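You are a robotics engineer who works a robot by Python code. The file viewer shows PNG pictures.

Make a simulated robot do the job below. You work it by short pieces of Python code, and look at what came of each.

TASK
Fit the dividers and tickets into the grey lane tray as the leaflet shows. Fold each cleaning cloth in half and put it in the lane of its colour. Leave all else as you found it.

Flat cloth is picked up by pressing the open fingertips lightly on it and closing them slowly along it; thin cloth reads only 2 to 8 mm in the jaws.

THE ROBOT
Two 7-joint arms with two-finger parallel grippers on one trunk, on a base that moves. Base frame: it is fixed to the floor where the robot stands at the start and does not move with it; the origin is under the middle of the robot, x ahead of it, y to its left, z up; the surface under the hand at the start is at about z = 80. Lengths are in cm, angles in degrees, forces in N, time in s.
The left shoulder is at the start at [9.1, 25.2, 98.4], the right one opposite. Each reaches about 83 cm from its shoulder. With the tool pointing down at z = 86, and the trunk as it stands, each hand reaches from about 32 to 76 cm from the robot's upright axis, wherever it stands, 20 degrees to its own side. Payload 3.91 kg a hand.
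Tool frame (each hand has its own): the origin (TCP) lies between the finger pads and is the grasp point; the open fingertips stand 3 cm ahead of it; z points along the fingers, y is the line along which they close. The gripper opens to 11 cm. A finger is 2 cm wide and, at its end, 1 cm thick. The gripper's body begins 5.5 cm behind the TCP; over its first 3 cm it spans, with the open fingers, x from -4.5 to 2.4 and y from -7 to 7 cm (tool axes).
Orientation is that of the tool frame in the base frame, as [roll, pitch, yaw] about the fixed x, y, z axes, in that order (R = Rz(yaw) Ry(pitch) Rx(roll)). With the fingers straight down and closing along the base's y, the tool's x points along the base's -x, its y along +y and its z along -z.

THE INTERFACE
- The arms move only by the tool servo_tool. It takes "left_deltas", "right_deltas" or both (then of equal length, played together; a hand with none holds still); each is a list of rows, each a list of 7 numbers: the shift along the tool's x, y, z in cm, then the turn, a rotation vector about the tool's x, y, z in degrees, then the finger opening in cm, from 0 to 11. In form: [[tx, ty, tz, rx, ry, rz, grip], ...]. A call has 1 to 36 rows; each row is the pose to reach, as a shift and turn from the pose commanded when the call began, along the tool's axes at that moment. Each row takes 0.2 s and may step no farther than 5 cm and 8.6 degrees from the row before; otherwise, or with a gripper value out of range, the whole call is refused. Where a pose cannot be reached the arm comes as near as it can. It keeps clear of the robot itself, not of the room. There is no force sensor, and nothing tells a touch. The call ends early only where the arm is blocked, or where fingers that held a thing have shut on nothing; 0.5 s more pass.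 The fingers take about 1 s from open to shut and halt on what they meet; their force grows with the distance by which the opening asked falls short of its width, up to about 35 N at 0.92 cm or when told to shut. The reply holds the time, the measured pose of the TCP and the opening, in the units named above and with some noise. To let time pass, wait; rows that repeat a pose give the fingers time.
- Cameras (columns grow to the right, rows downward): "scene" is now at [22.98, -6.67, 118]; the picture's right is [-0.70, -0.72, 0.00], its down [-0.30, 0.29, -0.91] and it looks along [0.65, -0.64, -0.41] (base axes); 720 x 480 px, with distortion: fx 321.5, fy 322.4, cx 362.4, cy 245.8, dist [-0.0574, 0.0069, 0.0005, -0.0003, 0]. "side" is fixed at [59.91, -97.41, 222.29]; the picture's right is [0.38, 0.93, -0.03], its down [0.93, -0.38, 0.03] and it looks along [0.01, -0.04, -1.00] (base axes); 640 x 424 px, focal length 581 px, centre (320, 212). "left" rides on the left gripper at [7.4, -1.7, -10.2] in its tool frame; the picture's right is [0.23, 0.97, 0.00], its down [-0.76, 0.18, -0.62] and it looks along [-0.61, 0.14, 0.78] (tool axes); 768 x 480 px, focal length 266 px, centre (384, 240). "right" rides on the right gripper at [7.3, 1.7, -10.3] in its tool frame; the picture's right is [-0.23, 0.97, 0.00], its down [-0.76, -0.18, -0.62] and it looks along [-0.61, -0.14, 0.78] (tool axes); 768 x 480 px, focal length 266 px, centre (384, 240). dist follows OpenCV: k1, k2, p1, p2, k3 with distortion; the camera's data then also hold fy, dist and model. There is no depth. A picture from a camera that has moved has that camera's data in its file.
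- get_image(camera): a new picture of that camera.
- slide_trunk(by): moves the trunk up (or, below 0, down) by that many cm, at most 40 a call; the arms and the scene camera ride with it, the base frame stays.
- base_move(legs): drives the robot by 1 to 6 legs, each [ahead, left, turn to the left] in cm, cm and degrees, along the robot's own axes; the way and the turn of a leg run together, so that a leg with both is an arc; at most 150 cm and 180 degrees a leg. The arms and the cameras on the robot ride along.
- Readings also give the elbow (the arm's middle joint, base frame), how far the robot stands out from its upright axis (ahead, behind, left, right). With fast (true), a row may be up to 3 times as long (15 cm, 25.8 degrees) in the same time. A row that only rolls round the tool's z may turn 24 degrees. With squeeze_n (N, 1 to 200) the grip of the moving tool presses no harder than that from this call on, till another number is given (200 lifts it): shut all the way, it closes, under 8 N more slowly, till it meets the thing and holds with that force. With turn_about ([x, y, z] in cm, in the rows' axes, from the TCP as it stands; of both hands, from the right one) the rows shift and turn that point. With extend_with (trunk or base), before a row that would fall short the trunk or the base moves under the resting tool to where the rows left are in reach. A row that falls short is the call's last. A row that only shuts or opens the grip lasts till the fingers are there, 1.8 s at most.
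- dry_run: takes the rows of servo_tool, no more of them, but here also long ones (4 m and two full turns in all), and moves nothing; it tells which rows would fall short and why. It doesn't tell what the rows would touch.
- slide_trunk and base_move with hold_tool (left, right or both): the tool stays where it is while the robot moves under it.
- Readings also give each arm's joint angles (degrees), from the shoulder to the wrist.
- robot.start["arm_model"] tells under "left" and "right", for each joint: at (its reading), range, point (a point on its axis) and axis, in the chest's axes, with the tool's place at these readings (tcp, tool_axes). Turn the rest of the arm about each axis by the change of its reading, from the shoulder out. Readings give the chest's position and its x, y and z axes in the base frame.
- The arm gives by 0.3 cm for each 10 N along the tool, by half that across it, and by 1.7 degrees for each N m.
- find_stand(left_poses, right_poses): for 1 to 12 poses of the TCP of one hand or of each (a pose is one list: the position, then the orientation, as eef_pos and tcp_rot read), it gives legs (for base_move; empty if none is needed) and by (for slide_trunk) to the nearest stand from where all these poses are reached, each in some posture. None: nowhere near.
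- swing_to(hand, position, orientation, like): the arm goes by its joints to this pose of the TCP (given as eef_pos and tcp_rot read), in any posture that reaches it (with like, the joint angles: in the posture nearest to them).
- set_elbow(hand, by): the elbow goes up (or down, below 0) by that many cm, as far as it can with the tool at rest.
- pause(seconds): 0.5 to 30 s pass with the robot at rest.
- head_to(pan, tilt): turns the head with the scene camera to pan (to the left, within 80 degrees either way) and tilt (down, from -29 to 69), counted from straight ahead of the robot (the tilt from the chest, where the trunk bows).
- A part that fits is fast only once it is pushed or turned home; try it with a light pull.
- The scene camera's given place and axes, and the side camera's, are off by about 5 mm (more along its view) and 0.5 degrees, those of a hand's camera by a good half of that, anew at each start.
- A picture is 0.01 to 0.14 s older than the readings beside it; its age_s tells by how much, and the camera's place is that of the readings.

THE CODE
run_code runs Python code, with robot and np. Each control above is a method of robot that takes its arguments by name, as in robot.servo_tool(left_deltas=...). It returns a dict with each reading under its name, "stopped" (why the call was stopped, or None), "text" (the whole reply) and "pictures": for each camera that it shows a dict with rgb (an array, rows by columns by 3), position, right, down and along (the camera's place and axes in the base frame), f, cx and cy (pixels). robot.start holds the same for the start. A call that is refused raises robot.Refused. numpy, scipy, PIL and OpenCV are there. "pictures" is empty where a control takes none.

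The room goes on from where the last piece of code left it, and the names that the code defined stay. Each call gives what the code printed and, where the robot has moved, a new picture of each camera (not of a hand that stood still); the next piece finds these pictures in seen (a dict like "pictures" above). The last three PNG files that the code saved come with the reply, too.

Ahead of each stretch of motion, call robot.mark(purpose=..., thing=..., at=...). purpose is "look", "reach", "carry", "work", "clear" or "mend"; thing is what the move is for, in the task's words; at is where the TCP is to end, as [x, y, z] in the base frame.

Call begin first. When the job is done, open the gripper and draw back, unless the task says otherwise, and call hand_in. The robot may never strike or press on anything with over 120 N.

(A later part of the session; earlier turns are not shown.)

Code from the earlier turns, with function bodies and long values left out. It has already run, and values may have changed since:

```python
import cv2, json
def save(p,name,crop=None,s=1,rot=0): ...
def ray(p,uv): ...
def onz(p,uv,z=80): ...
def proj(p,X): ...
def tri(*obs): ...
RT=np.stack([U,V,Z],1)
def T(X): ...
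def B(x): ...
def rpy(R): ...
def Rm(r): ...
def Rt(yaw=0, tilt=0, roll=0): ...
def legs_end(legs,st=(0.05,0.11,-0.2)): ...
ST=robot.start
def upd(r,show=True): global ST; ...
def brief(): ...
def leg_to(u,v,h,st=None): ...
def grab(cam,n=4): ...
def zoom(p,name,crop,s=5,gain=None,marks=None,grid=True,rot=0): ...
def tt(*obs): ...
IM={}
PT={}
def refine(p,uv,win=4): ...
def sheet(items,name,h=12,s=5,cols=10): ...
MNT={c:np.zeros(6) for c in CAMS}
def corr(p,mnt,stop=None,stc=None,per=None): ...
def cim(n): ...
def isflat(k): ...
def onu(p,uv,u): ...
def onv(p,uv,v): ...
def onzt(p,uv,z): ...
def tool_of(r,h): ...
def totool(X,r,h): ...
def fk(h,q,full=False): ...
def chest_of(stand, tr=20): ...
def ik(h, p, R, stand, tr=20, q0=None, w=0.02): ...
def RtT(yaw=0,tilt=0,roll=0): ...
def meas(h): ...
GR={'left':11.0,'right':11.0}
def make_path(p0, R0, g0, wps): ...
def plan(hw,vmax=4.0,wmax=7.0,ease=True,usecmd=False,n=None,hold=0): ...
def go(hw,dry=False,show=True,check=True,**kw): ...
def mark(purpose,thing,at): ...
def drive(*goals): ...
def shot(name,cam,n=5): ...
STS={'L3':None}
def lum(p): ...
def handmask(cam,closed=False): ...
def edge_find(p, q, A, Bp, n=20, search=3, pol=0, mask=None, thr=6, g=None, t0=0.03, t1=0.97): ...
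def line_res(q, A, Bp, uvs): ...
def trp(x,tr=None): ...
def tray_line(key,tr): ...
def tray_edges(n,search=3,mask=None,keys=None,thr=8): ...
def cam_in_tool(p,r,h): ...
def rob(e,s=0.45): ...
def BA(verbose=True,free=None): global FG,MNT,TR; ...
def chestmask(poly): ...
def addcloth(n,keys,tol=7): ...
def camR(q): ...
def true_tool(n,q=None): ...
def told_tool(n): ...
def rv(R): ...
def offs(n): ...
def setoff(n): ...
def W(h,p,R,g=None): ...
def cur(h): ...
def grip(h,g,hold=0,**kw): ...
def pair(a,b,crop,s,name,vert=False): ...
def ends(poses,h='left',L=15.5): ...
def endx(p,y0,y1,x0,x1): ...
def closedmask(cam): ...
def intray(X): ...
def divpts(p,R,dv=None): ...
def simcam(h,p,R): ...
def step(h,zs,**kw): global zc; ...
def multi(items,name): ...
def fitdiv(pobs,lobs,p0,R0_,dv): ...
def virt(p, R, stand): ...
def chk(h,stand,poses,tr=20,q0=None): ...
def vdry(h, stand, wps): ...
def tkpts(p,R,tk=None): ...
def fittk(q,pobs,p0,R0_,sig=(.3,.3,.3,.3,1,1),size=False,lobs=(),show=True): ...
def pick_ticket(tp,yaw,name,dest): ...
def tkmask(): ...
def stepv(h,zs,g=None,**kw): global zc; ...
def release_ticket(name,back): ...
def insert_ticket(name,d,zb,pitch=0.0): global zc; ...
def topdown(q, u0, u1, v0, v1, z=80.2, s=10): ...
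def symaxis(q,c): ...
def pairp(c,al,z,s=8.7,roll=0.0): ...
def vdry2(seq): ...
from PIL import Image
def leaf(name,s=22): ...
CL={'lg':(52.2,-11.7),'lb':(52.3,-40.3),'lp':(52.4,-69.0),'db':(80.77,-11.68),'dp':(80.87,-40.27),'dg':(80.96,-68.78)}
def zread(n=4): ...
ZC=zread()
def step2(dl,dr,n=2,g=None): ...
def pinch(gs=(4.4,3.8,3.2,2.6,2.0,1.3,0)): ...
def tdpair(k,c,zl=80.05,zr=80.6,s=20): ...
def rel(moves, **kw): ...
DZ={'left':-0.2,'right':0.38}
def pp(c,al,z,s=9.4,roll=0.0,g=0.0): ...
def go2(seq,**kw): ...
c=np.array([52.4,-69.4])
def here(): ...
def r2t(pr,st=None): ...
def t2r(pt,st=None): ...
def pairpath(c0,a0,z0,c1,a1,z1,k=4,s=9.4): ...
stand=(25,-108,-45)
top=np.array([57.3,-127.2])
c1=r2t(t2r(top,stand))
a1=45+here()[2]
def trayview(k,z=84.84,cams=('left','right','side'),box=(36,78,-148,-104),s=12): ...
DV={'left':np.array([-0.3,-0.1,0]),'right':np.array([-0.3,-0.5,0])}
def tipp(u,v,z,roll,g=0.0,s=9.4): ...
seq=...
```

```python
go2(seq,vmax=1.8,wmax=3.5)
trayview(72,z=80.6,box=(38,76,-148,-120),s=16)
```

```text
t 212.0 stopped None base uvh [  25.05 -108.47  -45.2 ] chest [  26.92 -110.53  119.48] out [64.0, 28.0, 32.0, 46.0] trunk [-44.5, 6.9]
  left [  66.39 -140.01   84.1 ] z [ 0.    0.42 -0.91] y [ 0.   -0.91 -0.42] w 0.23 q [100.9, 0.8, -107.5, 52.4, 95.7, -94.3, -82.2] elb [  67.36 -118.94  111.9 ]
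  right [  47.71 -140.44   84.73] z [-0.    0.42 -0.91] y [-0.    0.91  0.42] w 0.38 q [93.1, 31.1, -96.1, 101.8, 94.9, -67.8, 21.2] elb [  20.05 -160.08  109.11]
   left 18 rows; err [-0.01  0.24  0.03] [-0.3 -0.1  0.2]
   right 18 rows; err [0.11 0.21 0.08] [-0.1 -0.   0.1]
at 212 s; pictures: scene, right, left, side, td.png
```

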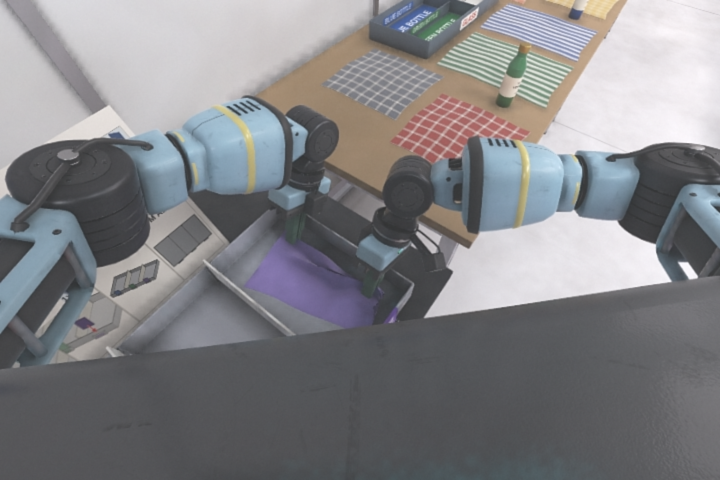

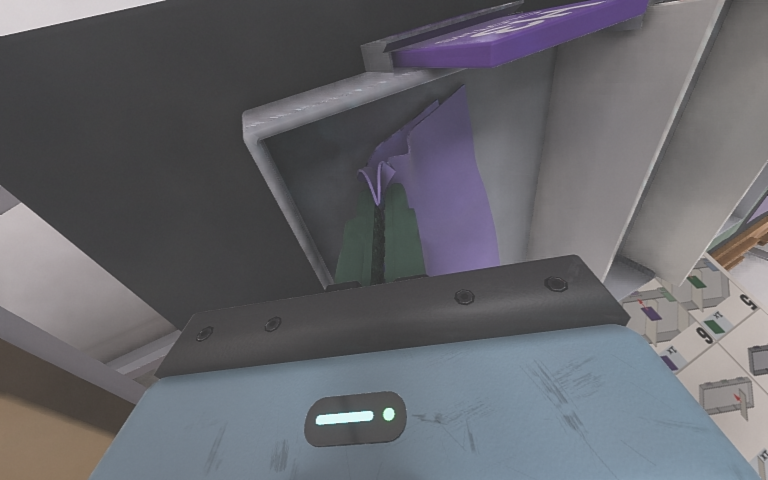

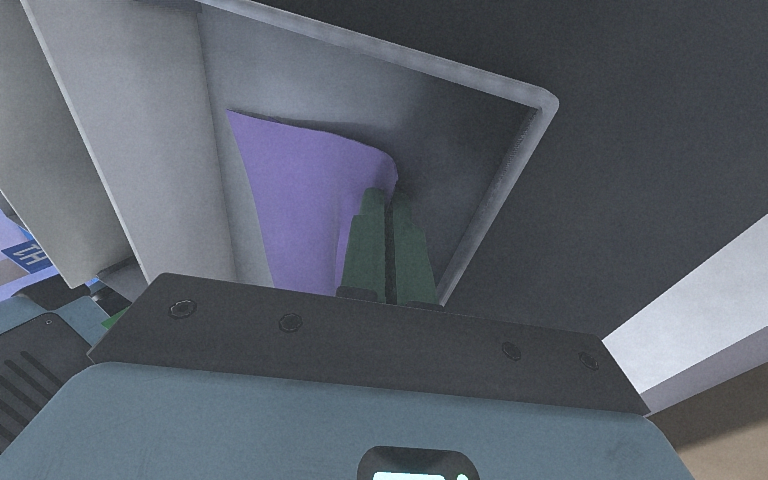

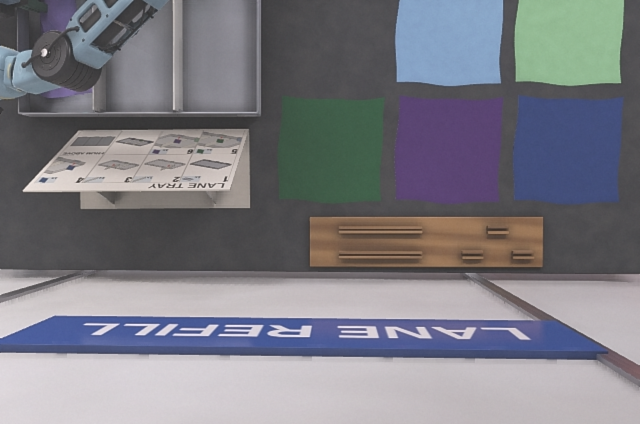

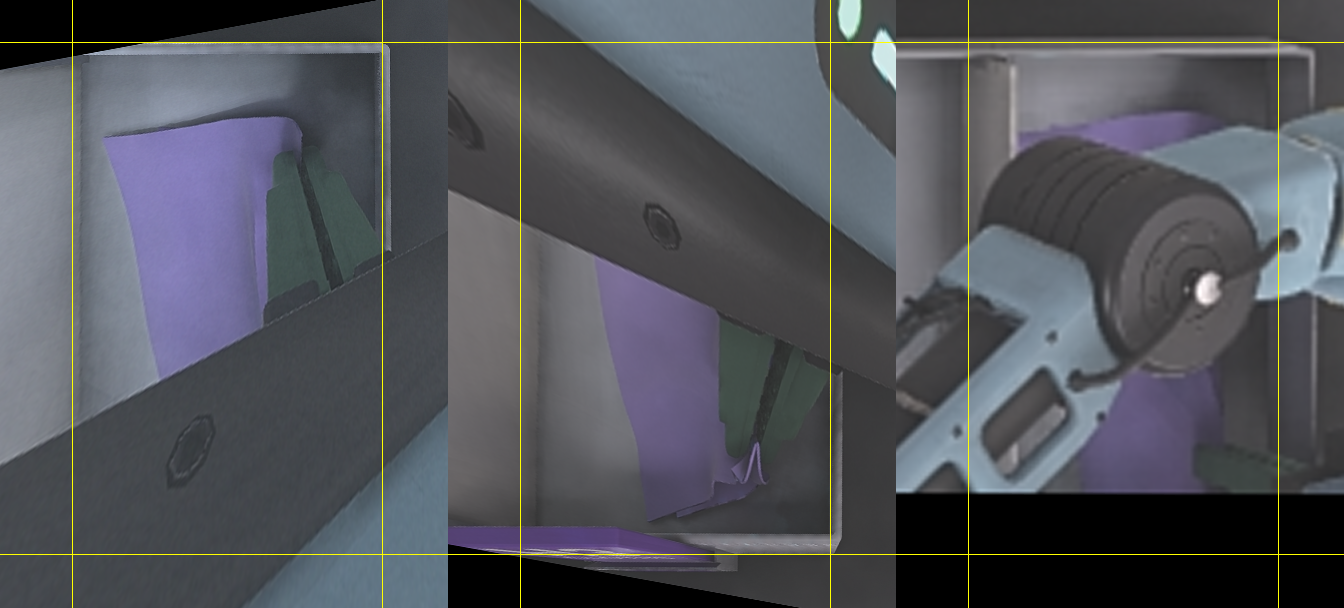

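```python
np.set_printoptions(precision=2,suppress=True)
for k in (60,61,62,63,64,65,66,67,68,69):
    s=STS['L%d'%k];o=[]
    for h in ('left','right'):
        R=RT.T@Rm(s[h+'_tcp_rot']);o.append(f"{h} p {T(s[h+'_eef_pos'])} z-tilt(u,v) deg {np.degrees(R[:2,2])} w {s[h+'_width']}")
    print(k,*o,sep=' | ')
print([k for k in PT if k[:2] in('lp','lb','dg','dp')]); print(MNT)
```

```text
60 | left p [ 52.66 -60.37  98.03] z-tilt(u,v) deg [-0.   0.1] w 5.1 | right p [ 52.72 -77.81  99.07] z-tilt(u,v) deg [ 0.1 -0.2] w 11.0
61 | left p [ 52.64 -60.56  83.98] z-tilt(u,v) deg [0.  0.1] w 5.1 | right p [ 52.41 -77.85  83.9 ] z-tilt(u,v) deg [-0.1  0.3] w 4.94
62 | left p [ 52.55 -60.58  82.83] z-tilt(u,v) deg [-0.1 -0.2] w 0.0 | right p [ 52.37 -77.73  83.44] z-tilt(u,v) deg [0.3 0.2] w 0.78
63 | left p [ 52.63 -59.81  84.08] z-tilt(u,v) deg [-0.1 -0.2] w 8.59 | right p [ 52.36 -78.97  84.73] z-tilt(u,v) deg [0.  0.4] w 8.61
64 | left p [ 52.57 -59.8   84.1 ] z-tilt(u,v) deg [-0.1 -0.2] w 8.59 | right p [ 56.56 -78.96  83.51] z-tilt(u,v) deg [0.  0.2] w 6.99
65 | left p [ 52.62 -59.79  84.04] z-tilt(u,v) deg [-0.1 -0.2] w 8.59 | right p [ 56.6  -78.95  83.51] z-tilt(u,v) deg [0.  0.3] w 10.29
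66 | left p [ 52.62 -59.79  82.87] z-tilt(u,v) deg [-0.1 -0.2] w 8.99 | right p [ 52.97 -79.    83.46] z-tilt(u,v) deg [-0.1  0.1] w 9.03
67 | left p [ 52.55 -59.88  82.85] z-tilt(u,v) deg [-0.1  0.1] w 4.24 | right p [ 53.   -78.91  83.46] z-tilt(u,v) deg [-0.2  0.2] w 4.2
68 | left p [ 52.58 -59.84  82.86] z-tilt(u,v) deg [-0.1  0.1] w 2.39 | right p [ 52.98 -78.9   83.46] z-tilt(u,v) deg [-0.2  0.1] w 2.42
69 | left p [ 51.84 -59.88  82.86] z-tilt(u,v) deg [ 0.49 -0.41] w 0.55 | right p [ 53.   -78.91  83.46] z-tilt(u,v) deg [-0.2  0.1] w 0.38
['lbNL', 'lbNR', 'lbFL', 'lbFR', 'lpNL', 'lpNR', 'lpFL', 'lpFR', 'dpNL', 'dpNR', 'dpFL', 'dpFR', 'dgNL', 'dgNR', 'dgFL', 'dgFR']
{'scene': array([-0.39, -0.15, -0.15, -0.13,  0.42, -0.9 ]), 'side': array([ 0.02,  0.02, -0.1 , -0.08,  0.  ,  0.15]), 'left': array([ 0.17, -0.03,  0.01,  0.07, -0.26,  0.35]), 'right': array([ 0.16,  0.06, -0.38,  0.01,  0.07, -0.42])}
at 212 s; pictures: none, as the robot has not moved
```

```python
mark('clear','light purple cleaning cloth',[57.3,-138,99])
rows=[[0,0,0,0,0,0,2.2]]
r=robot.servo_tool(left_deltas=rows,right_deltas=rows);upd(r,False);GR['left']=GR['right']=2.2
seq=[tipp(57.3,-140.3,85.0,25,2.2),tipp(57.3,-138.5,91,12,4.0),tipp(57.3,-134,97,0,7.0)]
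go2(seq,vmax=2.5,wmax=5)
trayview(73,z=80.6,box=(38,76,-148,-120),s=16,cams=('left','right','scene'))
```

```text
t 215.9 stopped None base uvh [  25.05 -108.47  -45.2 ] chest [  26.94 -110.55  119.41] out [53.0, 28.0, 46.0, 38.0] trunk [-44.5, 6.9]
  left [  66.33 -134.02   99.53] z [ 0. -0. -1.] y [-0. -1.  0.] w 7.1 q [117.8, 30.4, -98.5, 102.8, 94.2, -83.7, -63.2] elb [  77.45 -105.41  121.7 ]
  right [  47.61 -134.5   100.07] z [ 0.    0.01 -1.  ] y [0.   1.   0.01] w 6.87 q [115.7, 18.5, -93.4, 119.3, 92.8, -86.0, 55.5] elb [  27.68 -158.11  120.99]
   left 10 rows; err [-0.07  0.08  0.01] [-0.1 -0.2 -0.2]
   right 10 rows; err [ 0.01 -0.   -0.03] [ 0.3 -0.  -0.2]
at 216 s; pictures: scene, right, left, side, td.png
```

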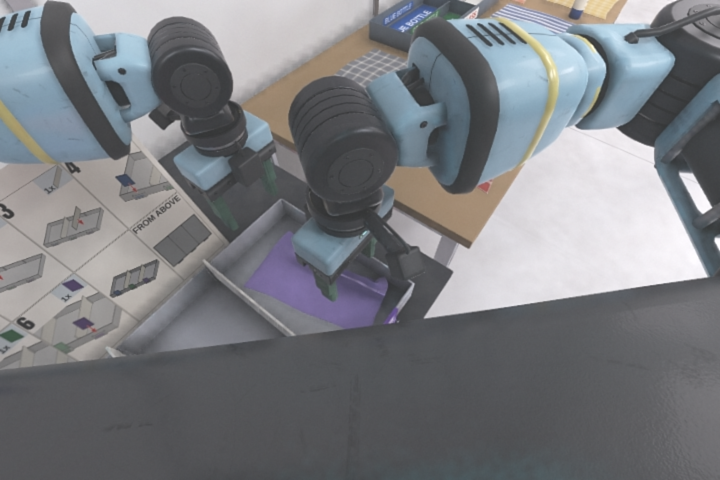

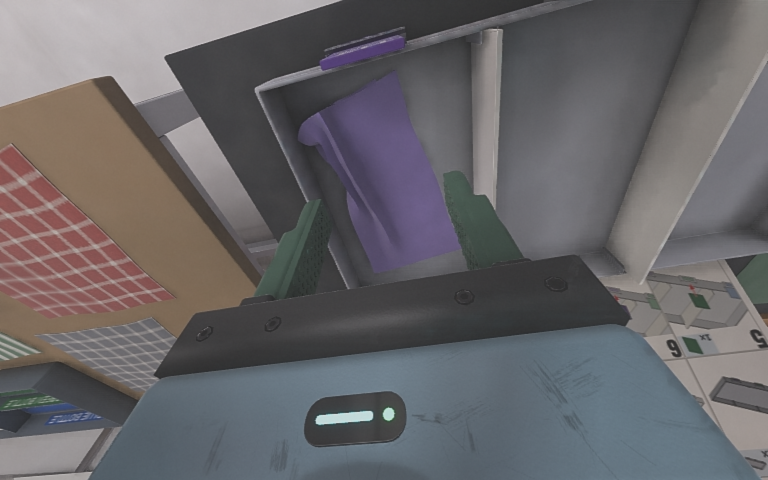

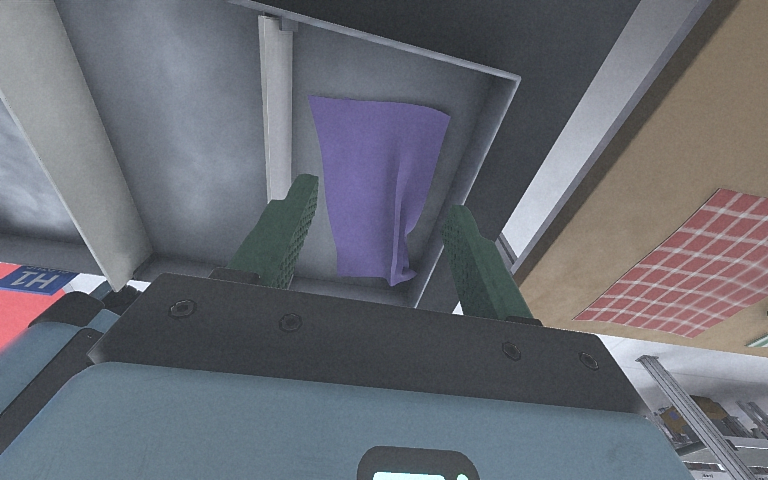

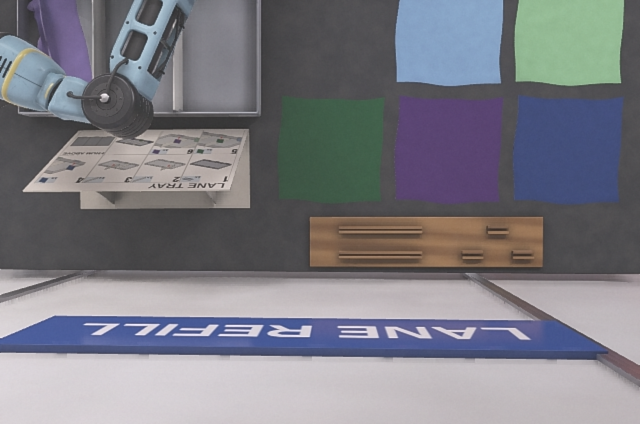

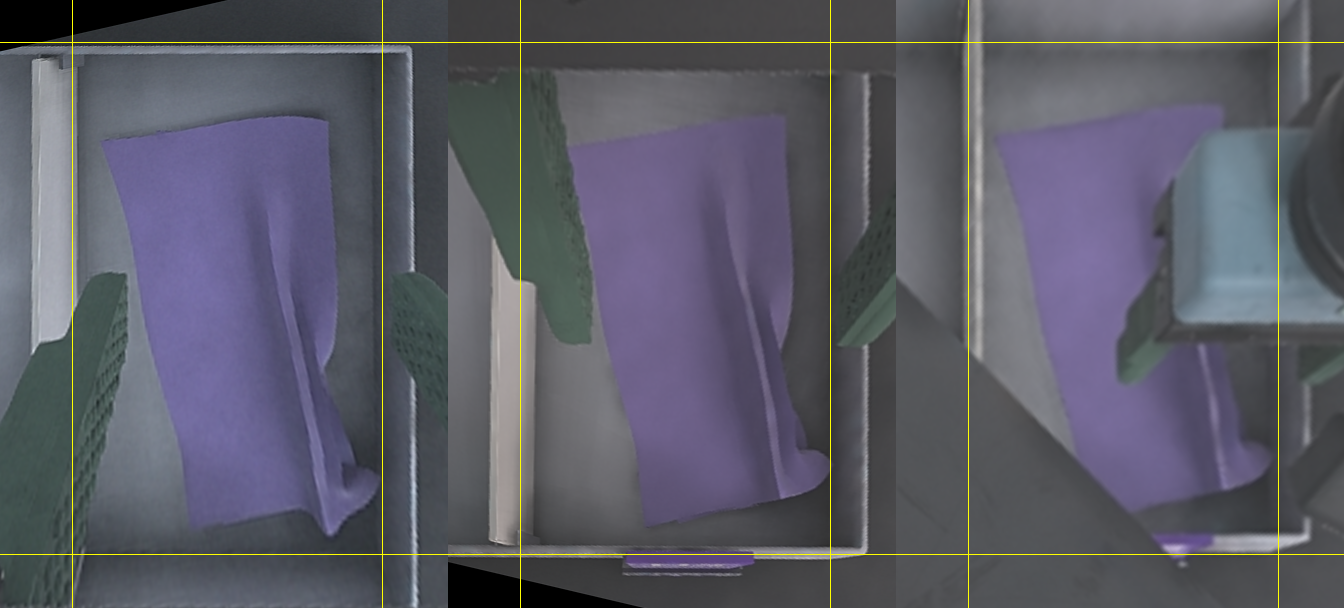

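```python
c=np.array(CL['lb'])+[0.25,-0.2]
mark('reach','light blue cleaning cloth',[c[0],c[1],83])
drive((7.8,-40.4,0))
trayview(74,z=80.2,box=(36,68,-56,-24),s=16,cams=('left','right','scene'))
```

```text
t 221.5 stopped None base uvh [  7.58 -40.91   0.5 ] chest [ 10.55 -40.78 119.42] out [54.0, 28.0, 46.0, 39.0] trunk [-44.5, 6.9]
  left [ 54.85 -28.99  99.48] z [ 0.  0. -1.] y [ 0.71 -0.7  -0.  ] w 7.1 q [117.8, 30.4, -98.5, 102.8, 94.2, -83.7, -63.2] elb [ 42.12  -0.99 121.69]
  right [ 42.13 -42.71 100.05] z [-0.  0. -1.] y [-0.71  0.7   0.01] w 6.87 q [115.7, 18.6, -93.4, 119.3, 92.8, -86.0, 55.5] elb [ 45.06 -73.41 120.91]
at 222 s; pictures: scene, right, left, side, td.png
```

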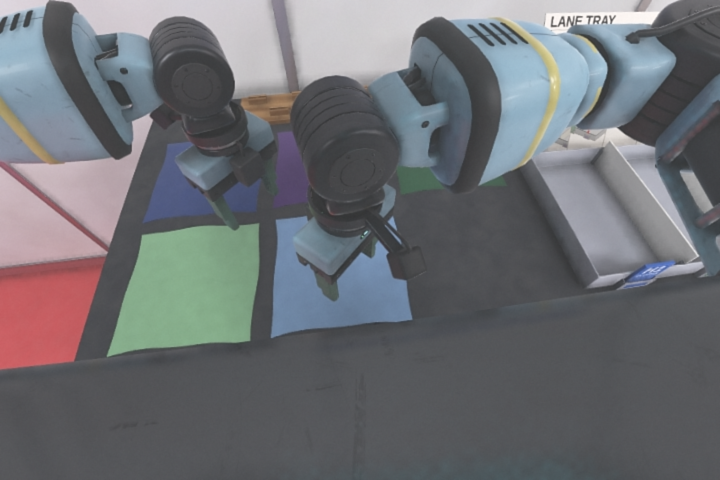

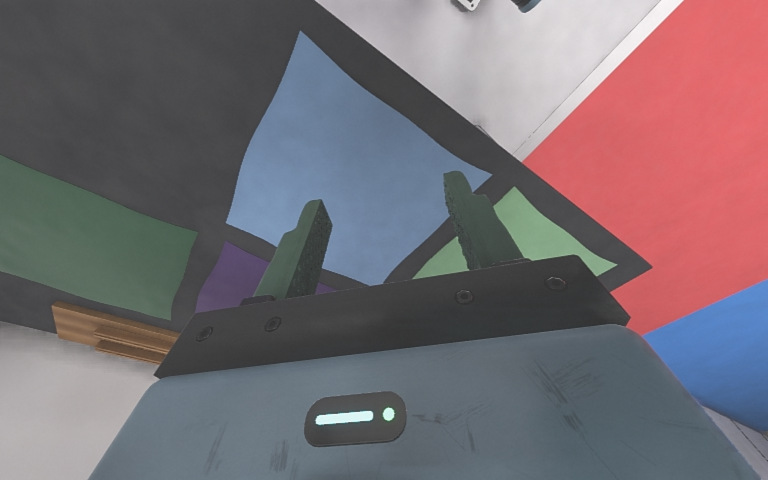

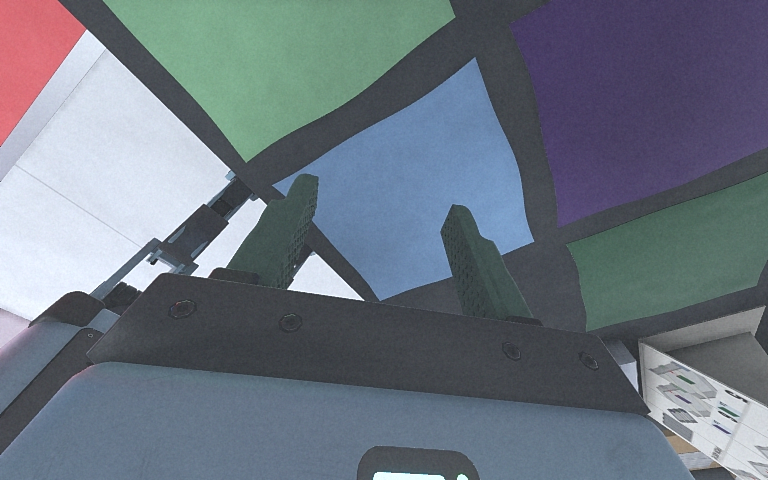

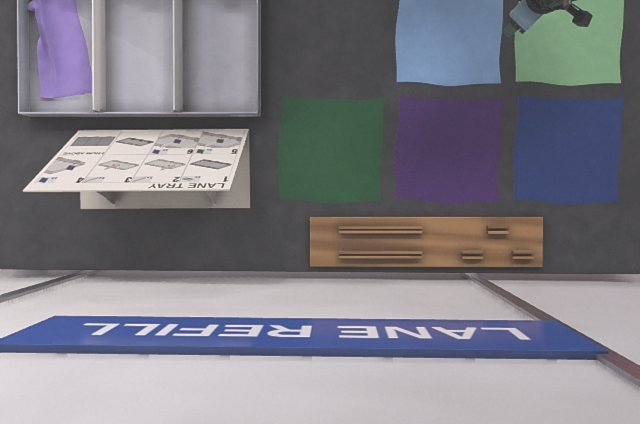

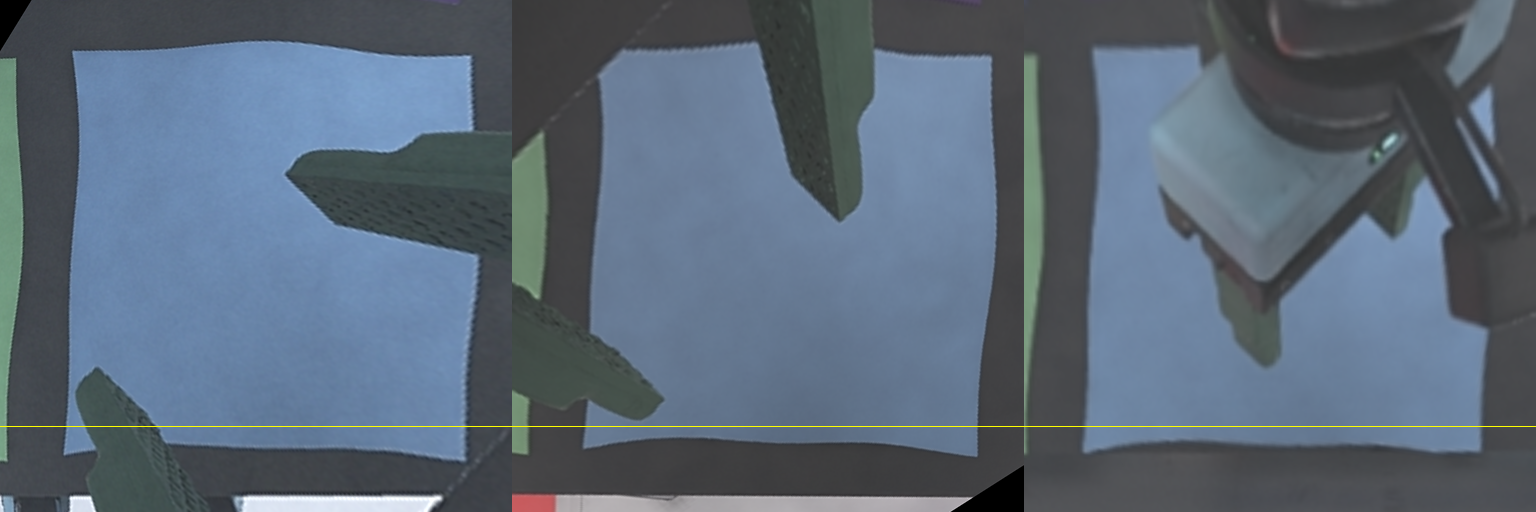

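```python
ZK={'left':82.86,'right':83.46}
c=np.array([52.35,-41.1])
def hover(cl,cr,dz=0.9,g=5.4,al=90):
    return {'left':(np.array([cl[0],cl[1],ZK['left']+dz]),RtT(al-180),g),'right':(np.array([cr[0],cr[1],ZK['right']+dz]),RtT(al),g)}
mid=pp((52.0,-38.6),72,94,9.8,0,6.0)
go2([mid,hover((53.65,-31.25),(53.8,-51.0))],vmax=3,wmax=6)
for h in ZC: ZC[h]=meas(h)[0][2]
tdpair(75,c)
```

```text
t 224.3 stopped None base uvh [  7.57 -40.88   0.5 ] chest [ 10.49 -40.71 119.44] out [52.0, 28.0, 44.0, 45.0] trunk [-44.5, 6.9]
  left [ 53.52 -31.19  83.81] z [ 0.  0. -1.] y [1. 0. 0.] w 5.4 q [102.4, 24.5, -106.1, 96.8, 79.0, -71.7, -15.1] elb [ 42.97  -4.1  113.11]
  right [ 53.77 -50.99  84.34] z [ 0.  0. -1.] y [-1.    0.01 -0.  ] w 5.56 q [101.6, 27.4, -104.0, 98.3, 78.5, -73.0, -15.5] elb [ 43.03 -78.39 112.81]
   left 11 rows; err [-0.13  0.06  0.05] [ 0.1 -0.1  0.2]
   right 11 rows; err [-0.03  0.01 -0.02] [ 0.2 -0.  -0.3]
at 224 s; pictures: scene, right, left, side, td.png
```

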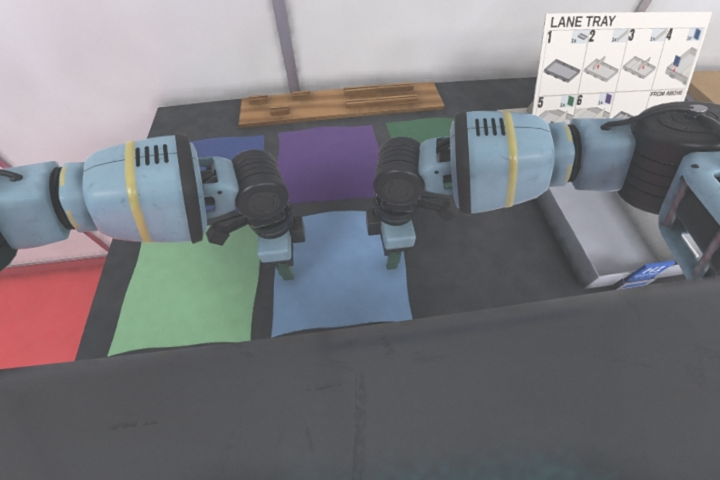

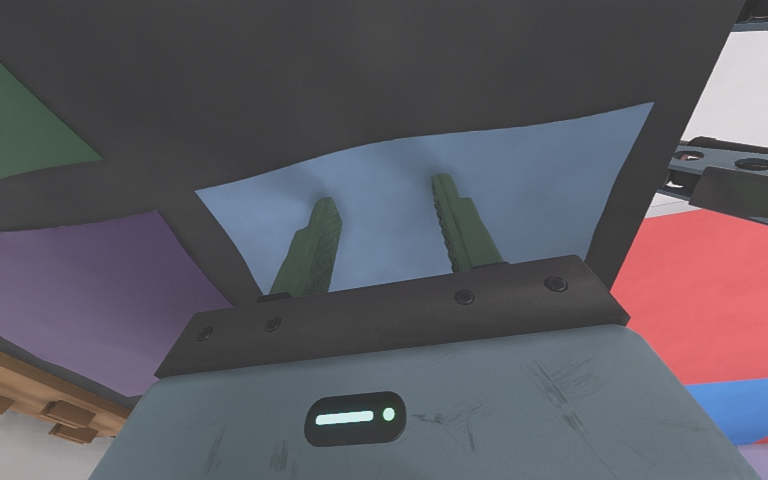

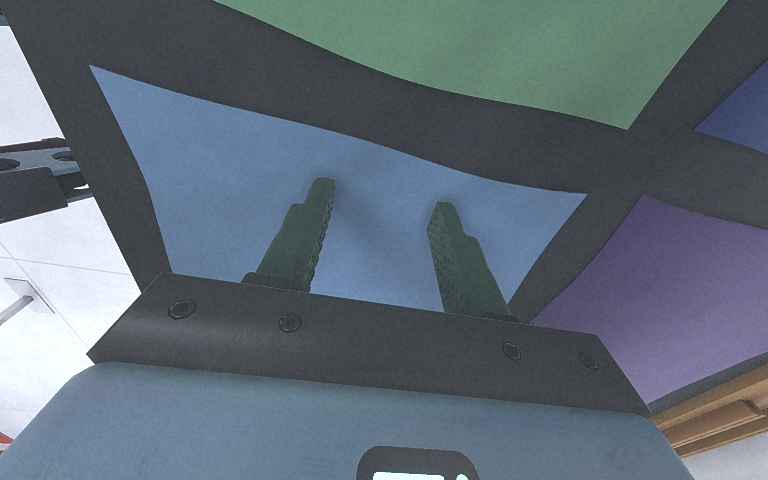

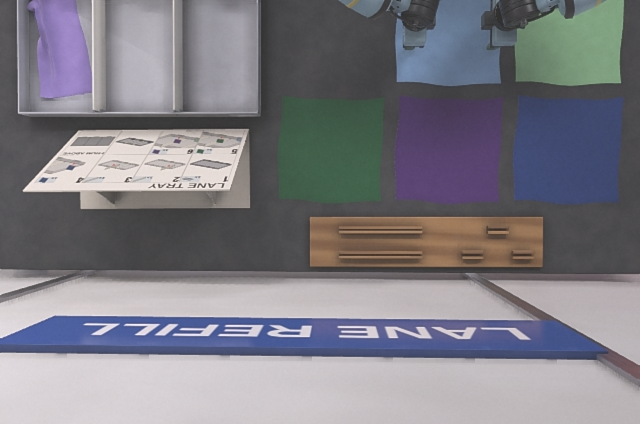

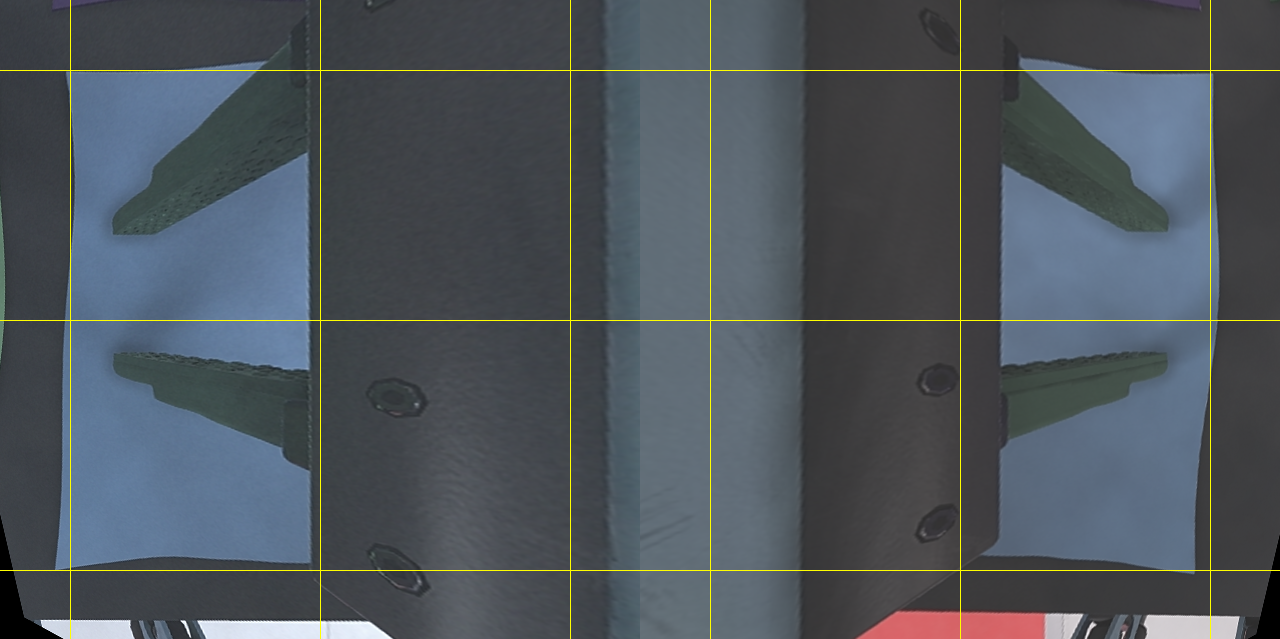

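```python
mark('work','light blue cleaning cloth',[53.7,-41.1,83])
def press(give=0.08,dl=(0,0),dr=(0,0)):
    m={}
    for h,d in (('left',dl),('right',dr)):
        dz=ZK[h]-give-ZC[h];m[h]=[((d[0]*a,d[1]*a,dz*f),GR[h]) for a,f in ((0.7,0.45),(1,0.8),(1,1.0))]
    return rel(m)
press(0.09,dl=(0.3,0));
```

```text
left t 225.5 cmd 82.77 meas 82.86 give 0.09 [ 53.87 -31.26] w 5.4 None
right t 225.5 cmd 83.37 meas 83.50 give 0.13 [ 53.76 -50.95] w 5.44 None
at 226 s; pictures: scene, right, left, side
```

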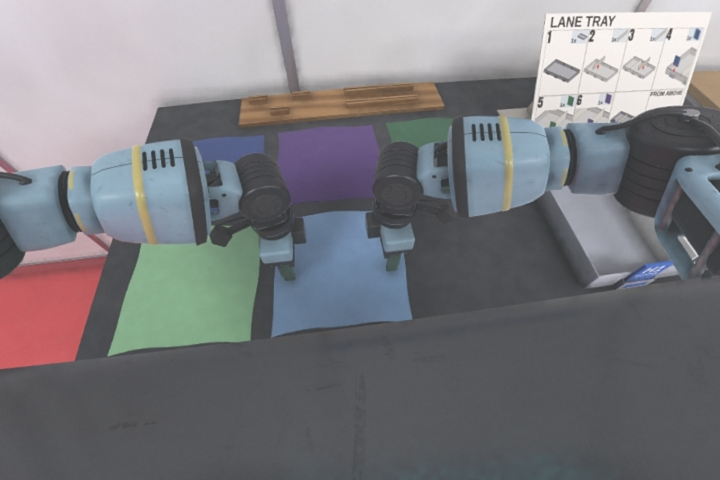

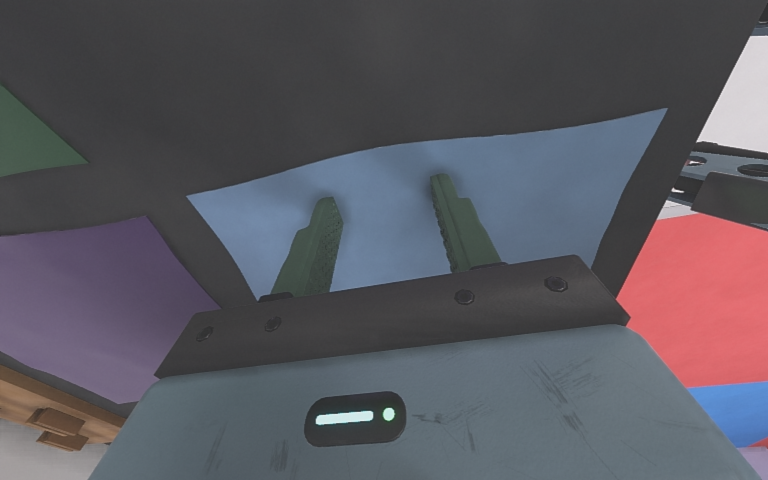

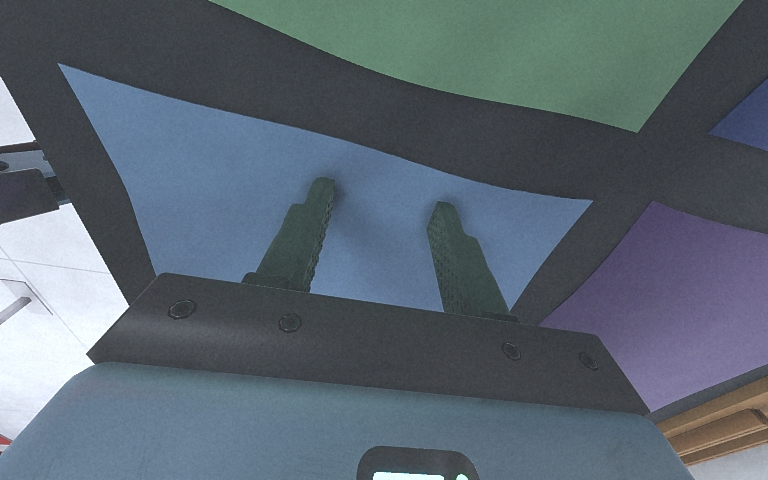

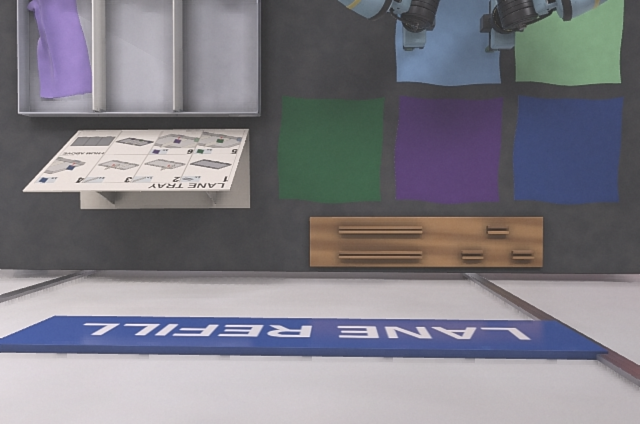

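```python
def flaps(k,c,zl=80.05,zr=80.6):
    out={}
    for h,n,z,sg in (('left','L%d'%k,zl,1),('right','R%d'%k,zr,-1)):
        if n not in IM: shot(n,h,4)
        p=T(STS[n][h+'_eef_pos']);w=STS[n][h+'_width']
        a,us,vs=topdown(cim(n),c[0]-14.2,c[0]+14.2,p[1]+sg*1.0-0.35,p[1]+sg*1.0+0.35,z=z,s=20)
        prof=a.mean(1);prof=cv2.GaussianBlur(prof,(1,5),0)
        e=[]
        for side in (1,-1):
            idx=np.arange(len(us)) if side==1 else np.arange(len(us))[::-1]
            bg=np.median(prof[idx[:8]],0);ref=np.median(prof[np.abs(us-(p[0]+side*(w/2+3.6)))<0.6],0);d=ref-bg
            m=(prof[idx]-bg)@d/(d@d);i=np.argmax(m>0.5);e.append(us[idx[i]])
        out[h]=e;print(f'{h}: far edge {e[0]:.2f} near edge {e[1]:.2f} len {e[0]-e[1]:.2f} | flaps far {e[0]-p[0]-w/2:.2f} near {p[0]-w/2-e[1]:.2f} w {w}')
    return out
flaps(76,c)
m=[((0,0,0),5.4-0.35*i) for i in range(1,7)]
rel({'left':m,'right':m})
tdpair(77,c);flaps(77,c);
```

```text
left: far edge 64.72 near edge 40.22 len 24.50 | flaps far 8.16 near 10.94 w 5.4
right: far edge 64.62 near edge 39.82 len 24.80 | flaps far 8.15 near 11.21 w 5.44
left t 229.0 cmd 82.77 meas 82.86 give 0.09 [ 53.85 -31.27] w 3.09 None
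right t 229.0 cmd 83.37 meas 83.48 give 0.11 [ 53.74 -50.9 ] w 3.11 None
left: far edge 64.08 near edge 40.22 len 23.85 | flaps far 8.68 near 12.08 w 3.09
right: far edge 64.42 near edge 40.27 len 24.15 | flaps far 9.13 near 11.91 w 3.11
at 229 s; pictures: scene, right, left, side, td.png
```

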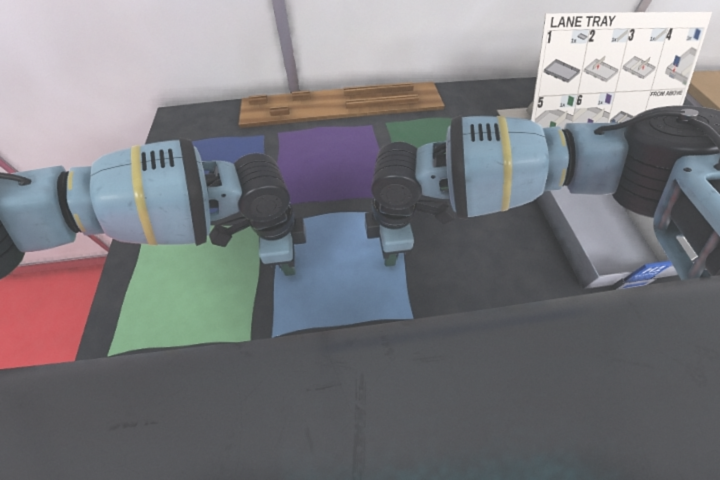

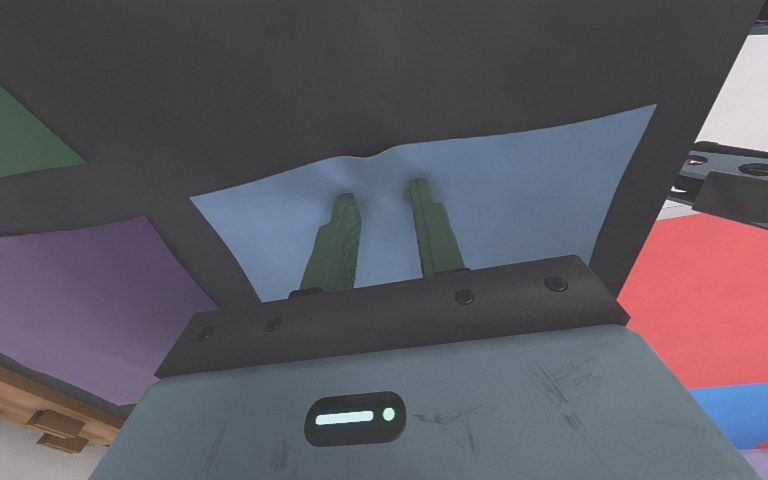

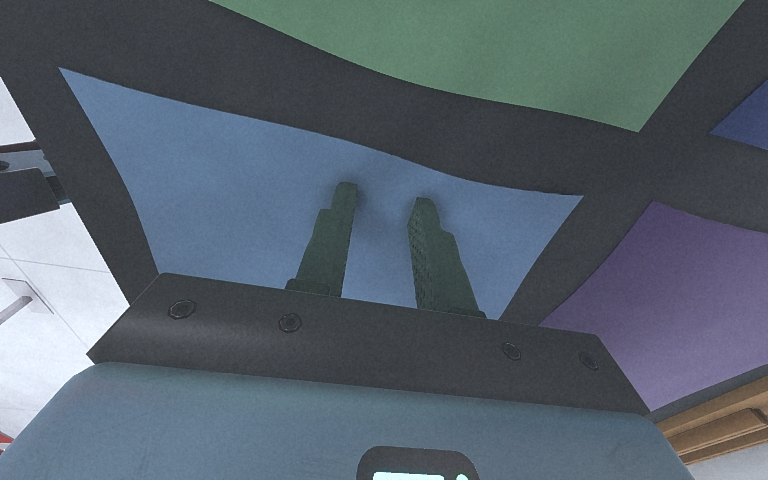

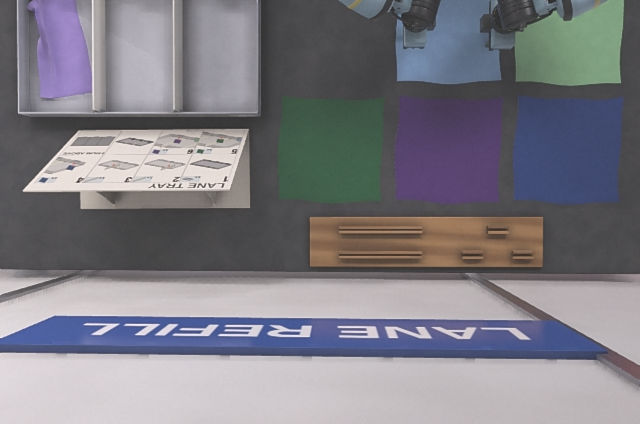

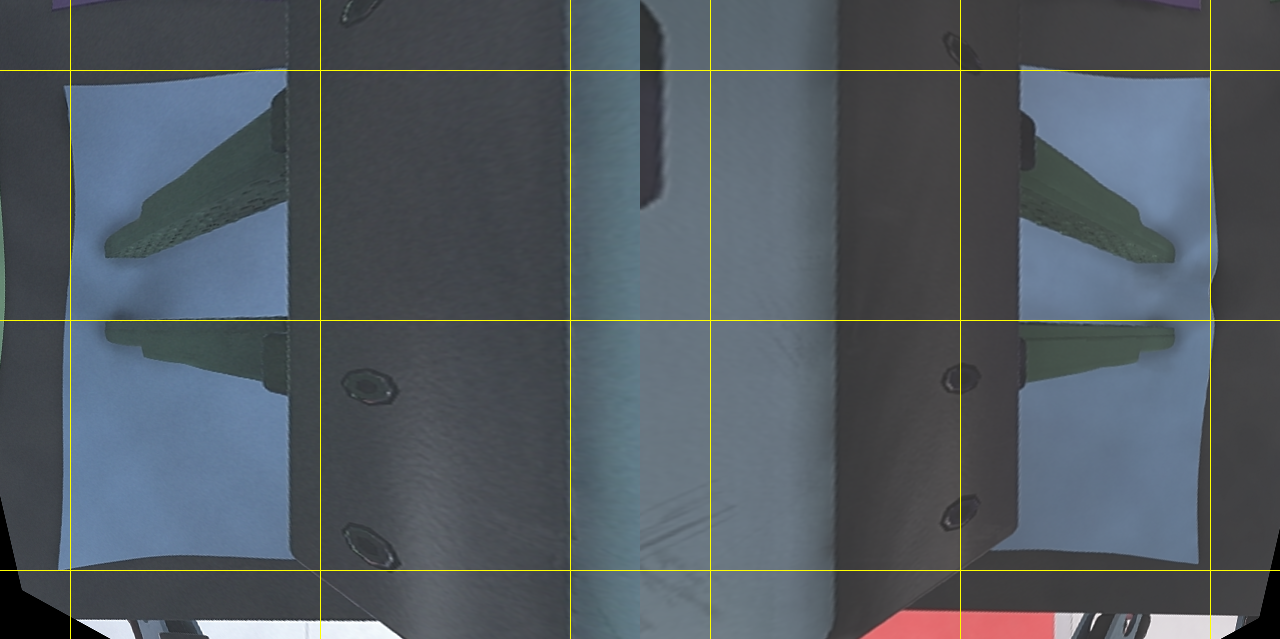

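```python
mark('mend','light blue cleaning cloth',[53.7,-41.1,83])
def reopen(g0,g1,du,dv,give,h):
    dz=ZK[h]-give-ZC[h]
    return [((0,0,0.7),g0),((0,0,1.1),g0),((du*.4,dv*.4,1.2),g0+(g1-g0)*.4),((du*.8,dv*.8,1.2),g0+(g1-g0)*.8),((du,dv,1.1),g1),((du,dv,0.9),g1),((du,dv,0.45),g1),((du,dv,0.12),g1),((du,dv,dz),g1)]
ZK['right']=83.48
rel({'left':reopen(3.3,8.6,-0.3,0.3,0.17,'left'),'right':reopen(3.3,8.6,0.1,-0.3,0.17,'right')})
tdpair(78,c);flaps(78,c);
```

```text
left t 231.0 cmd 82.69 meas 82.84 give 0.15 [ 53.62 -30.9 ] w 8.55 None
right t 231.0 cmd 83.31 meas 83.51 give 0.20 [ 53.91 -51.23] w 8.61 None
left: far edge 64.02 near edge 40.12 len 23.90 | flaps far 6.13 near 9.22 w 8.55
right: far edge 64.47 near edge 40.22 len 24.25 | flaps far 6.26 near 9.38 w 8.61
at 231 s; pictures: scene, right, left, side, td.png
```

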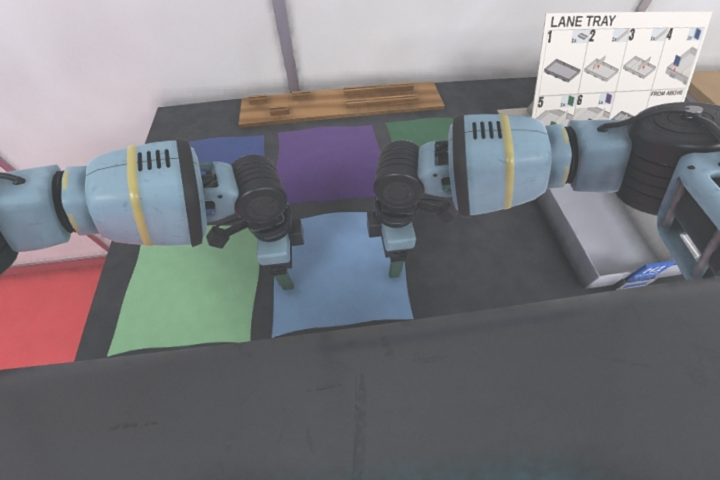

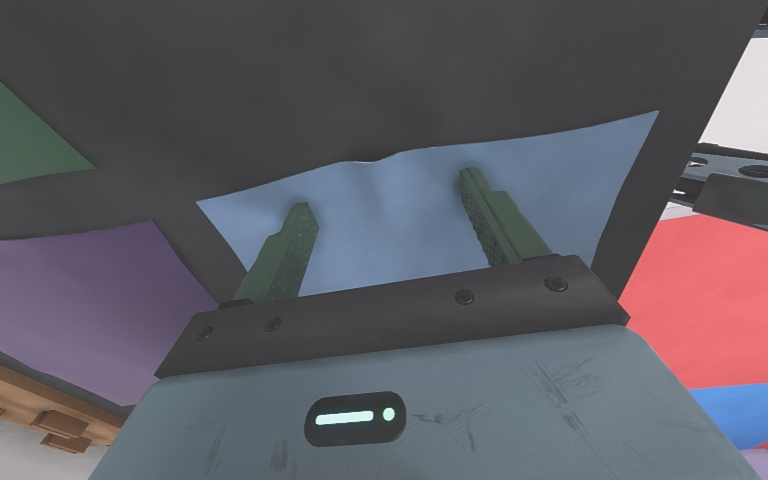

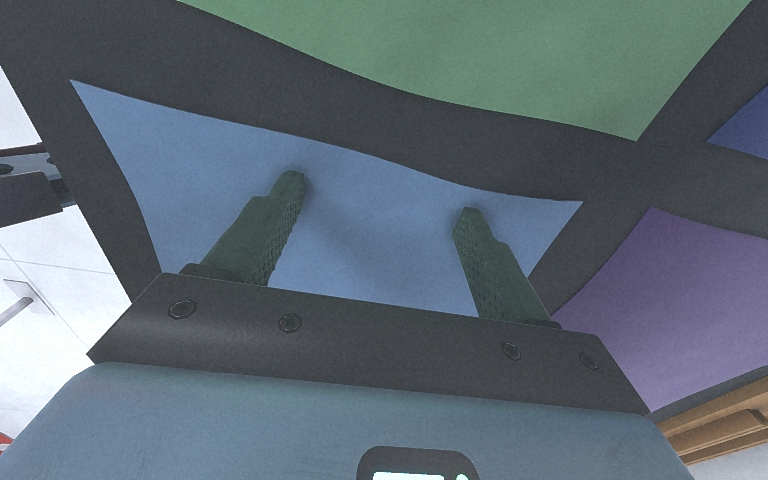

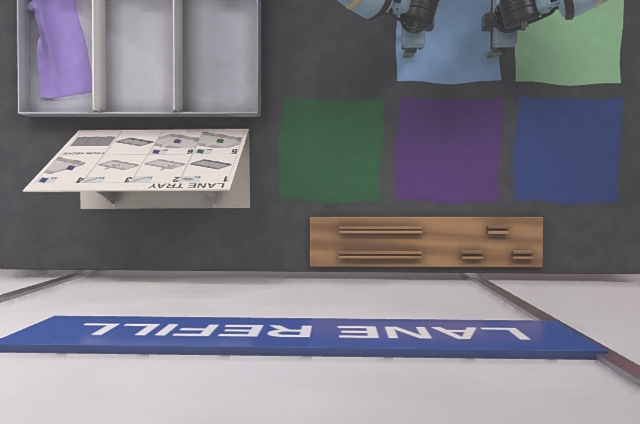

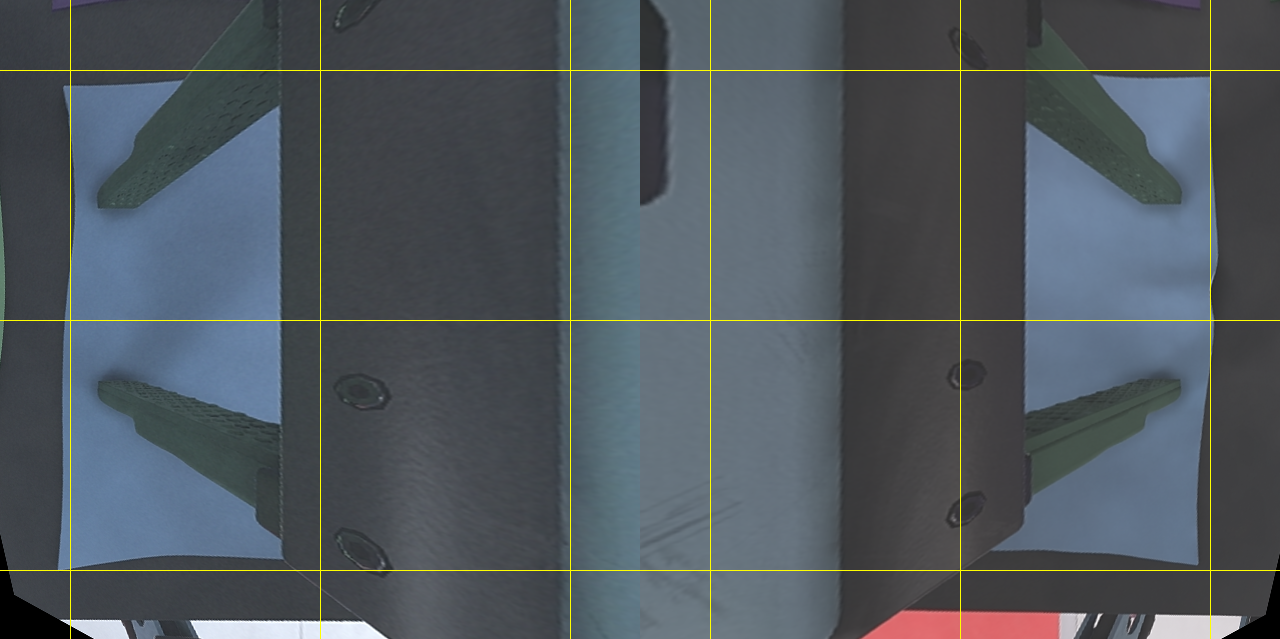

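```python
mark('work','light blue cleaning cloth',[53.7,-41.1,83])
rel({h:[((0,-sg*0.11*i,0),8.6-0.6*i) for i in range(1,8)] for h,sg in (('left',1),('right',-1))})
tdpair(79,c);flaps(79,c);
```

```text
left t 232.6 cmd 82.69 meas 82.83 give 0.14 [ 53.57 -31.53] w 4.39 None
right t 232.6 cmd 83.31 meas 83.49 give 0.18 [ 53.84 -50.63] w 4.41 None
left: far edge 63.12 near edge 40.52 len 22.60 | flaps far 7.36 near 10.85 w 4.39
right: far edge 63.62 near edge 41.62 len 22.00 | flaps far 7.58 near 10.01 w 4.41
at 233 s; pictures: scene, right, left, side, td.png
```

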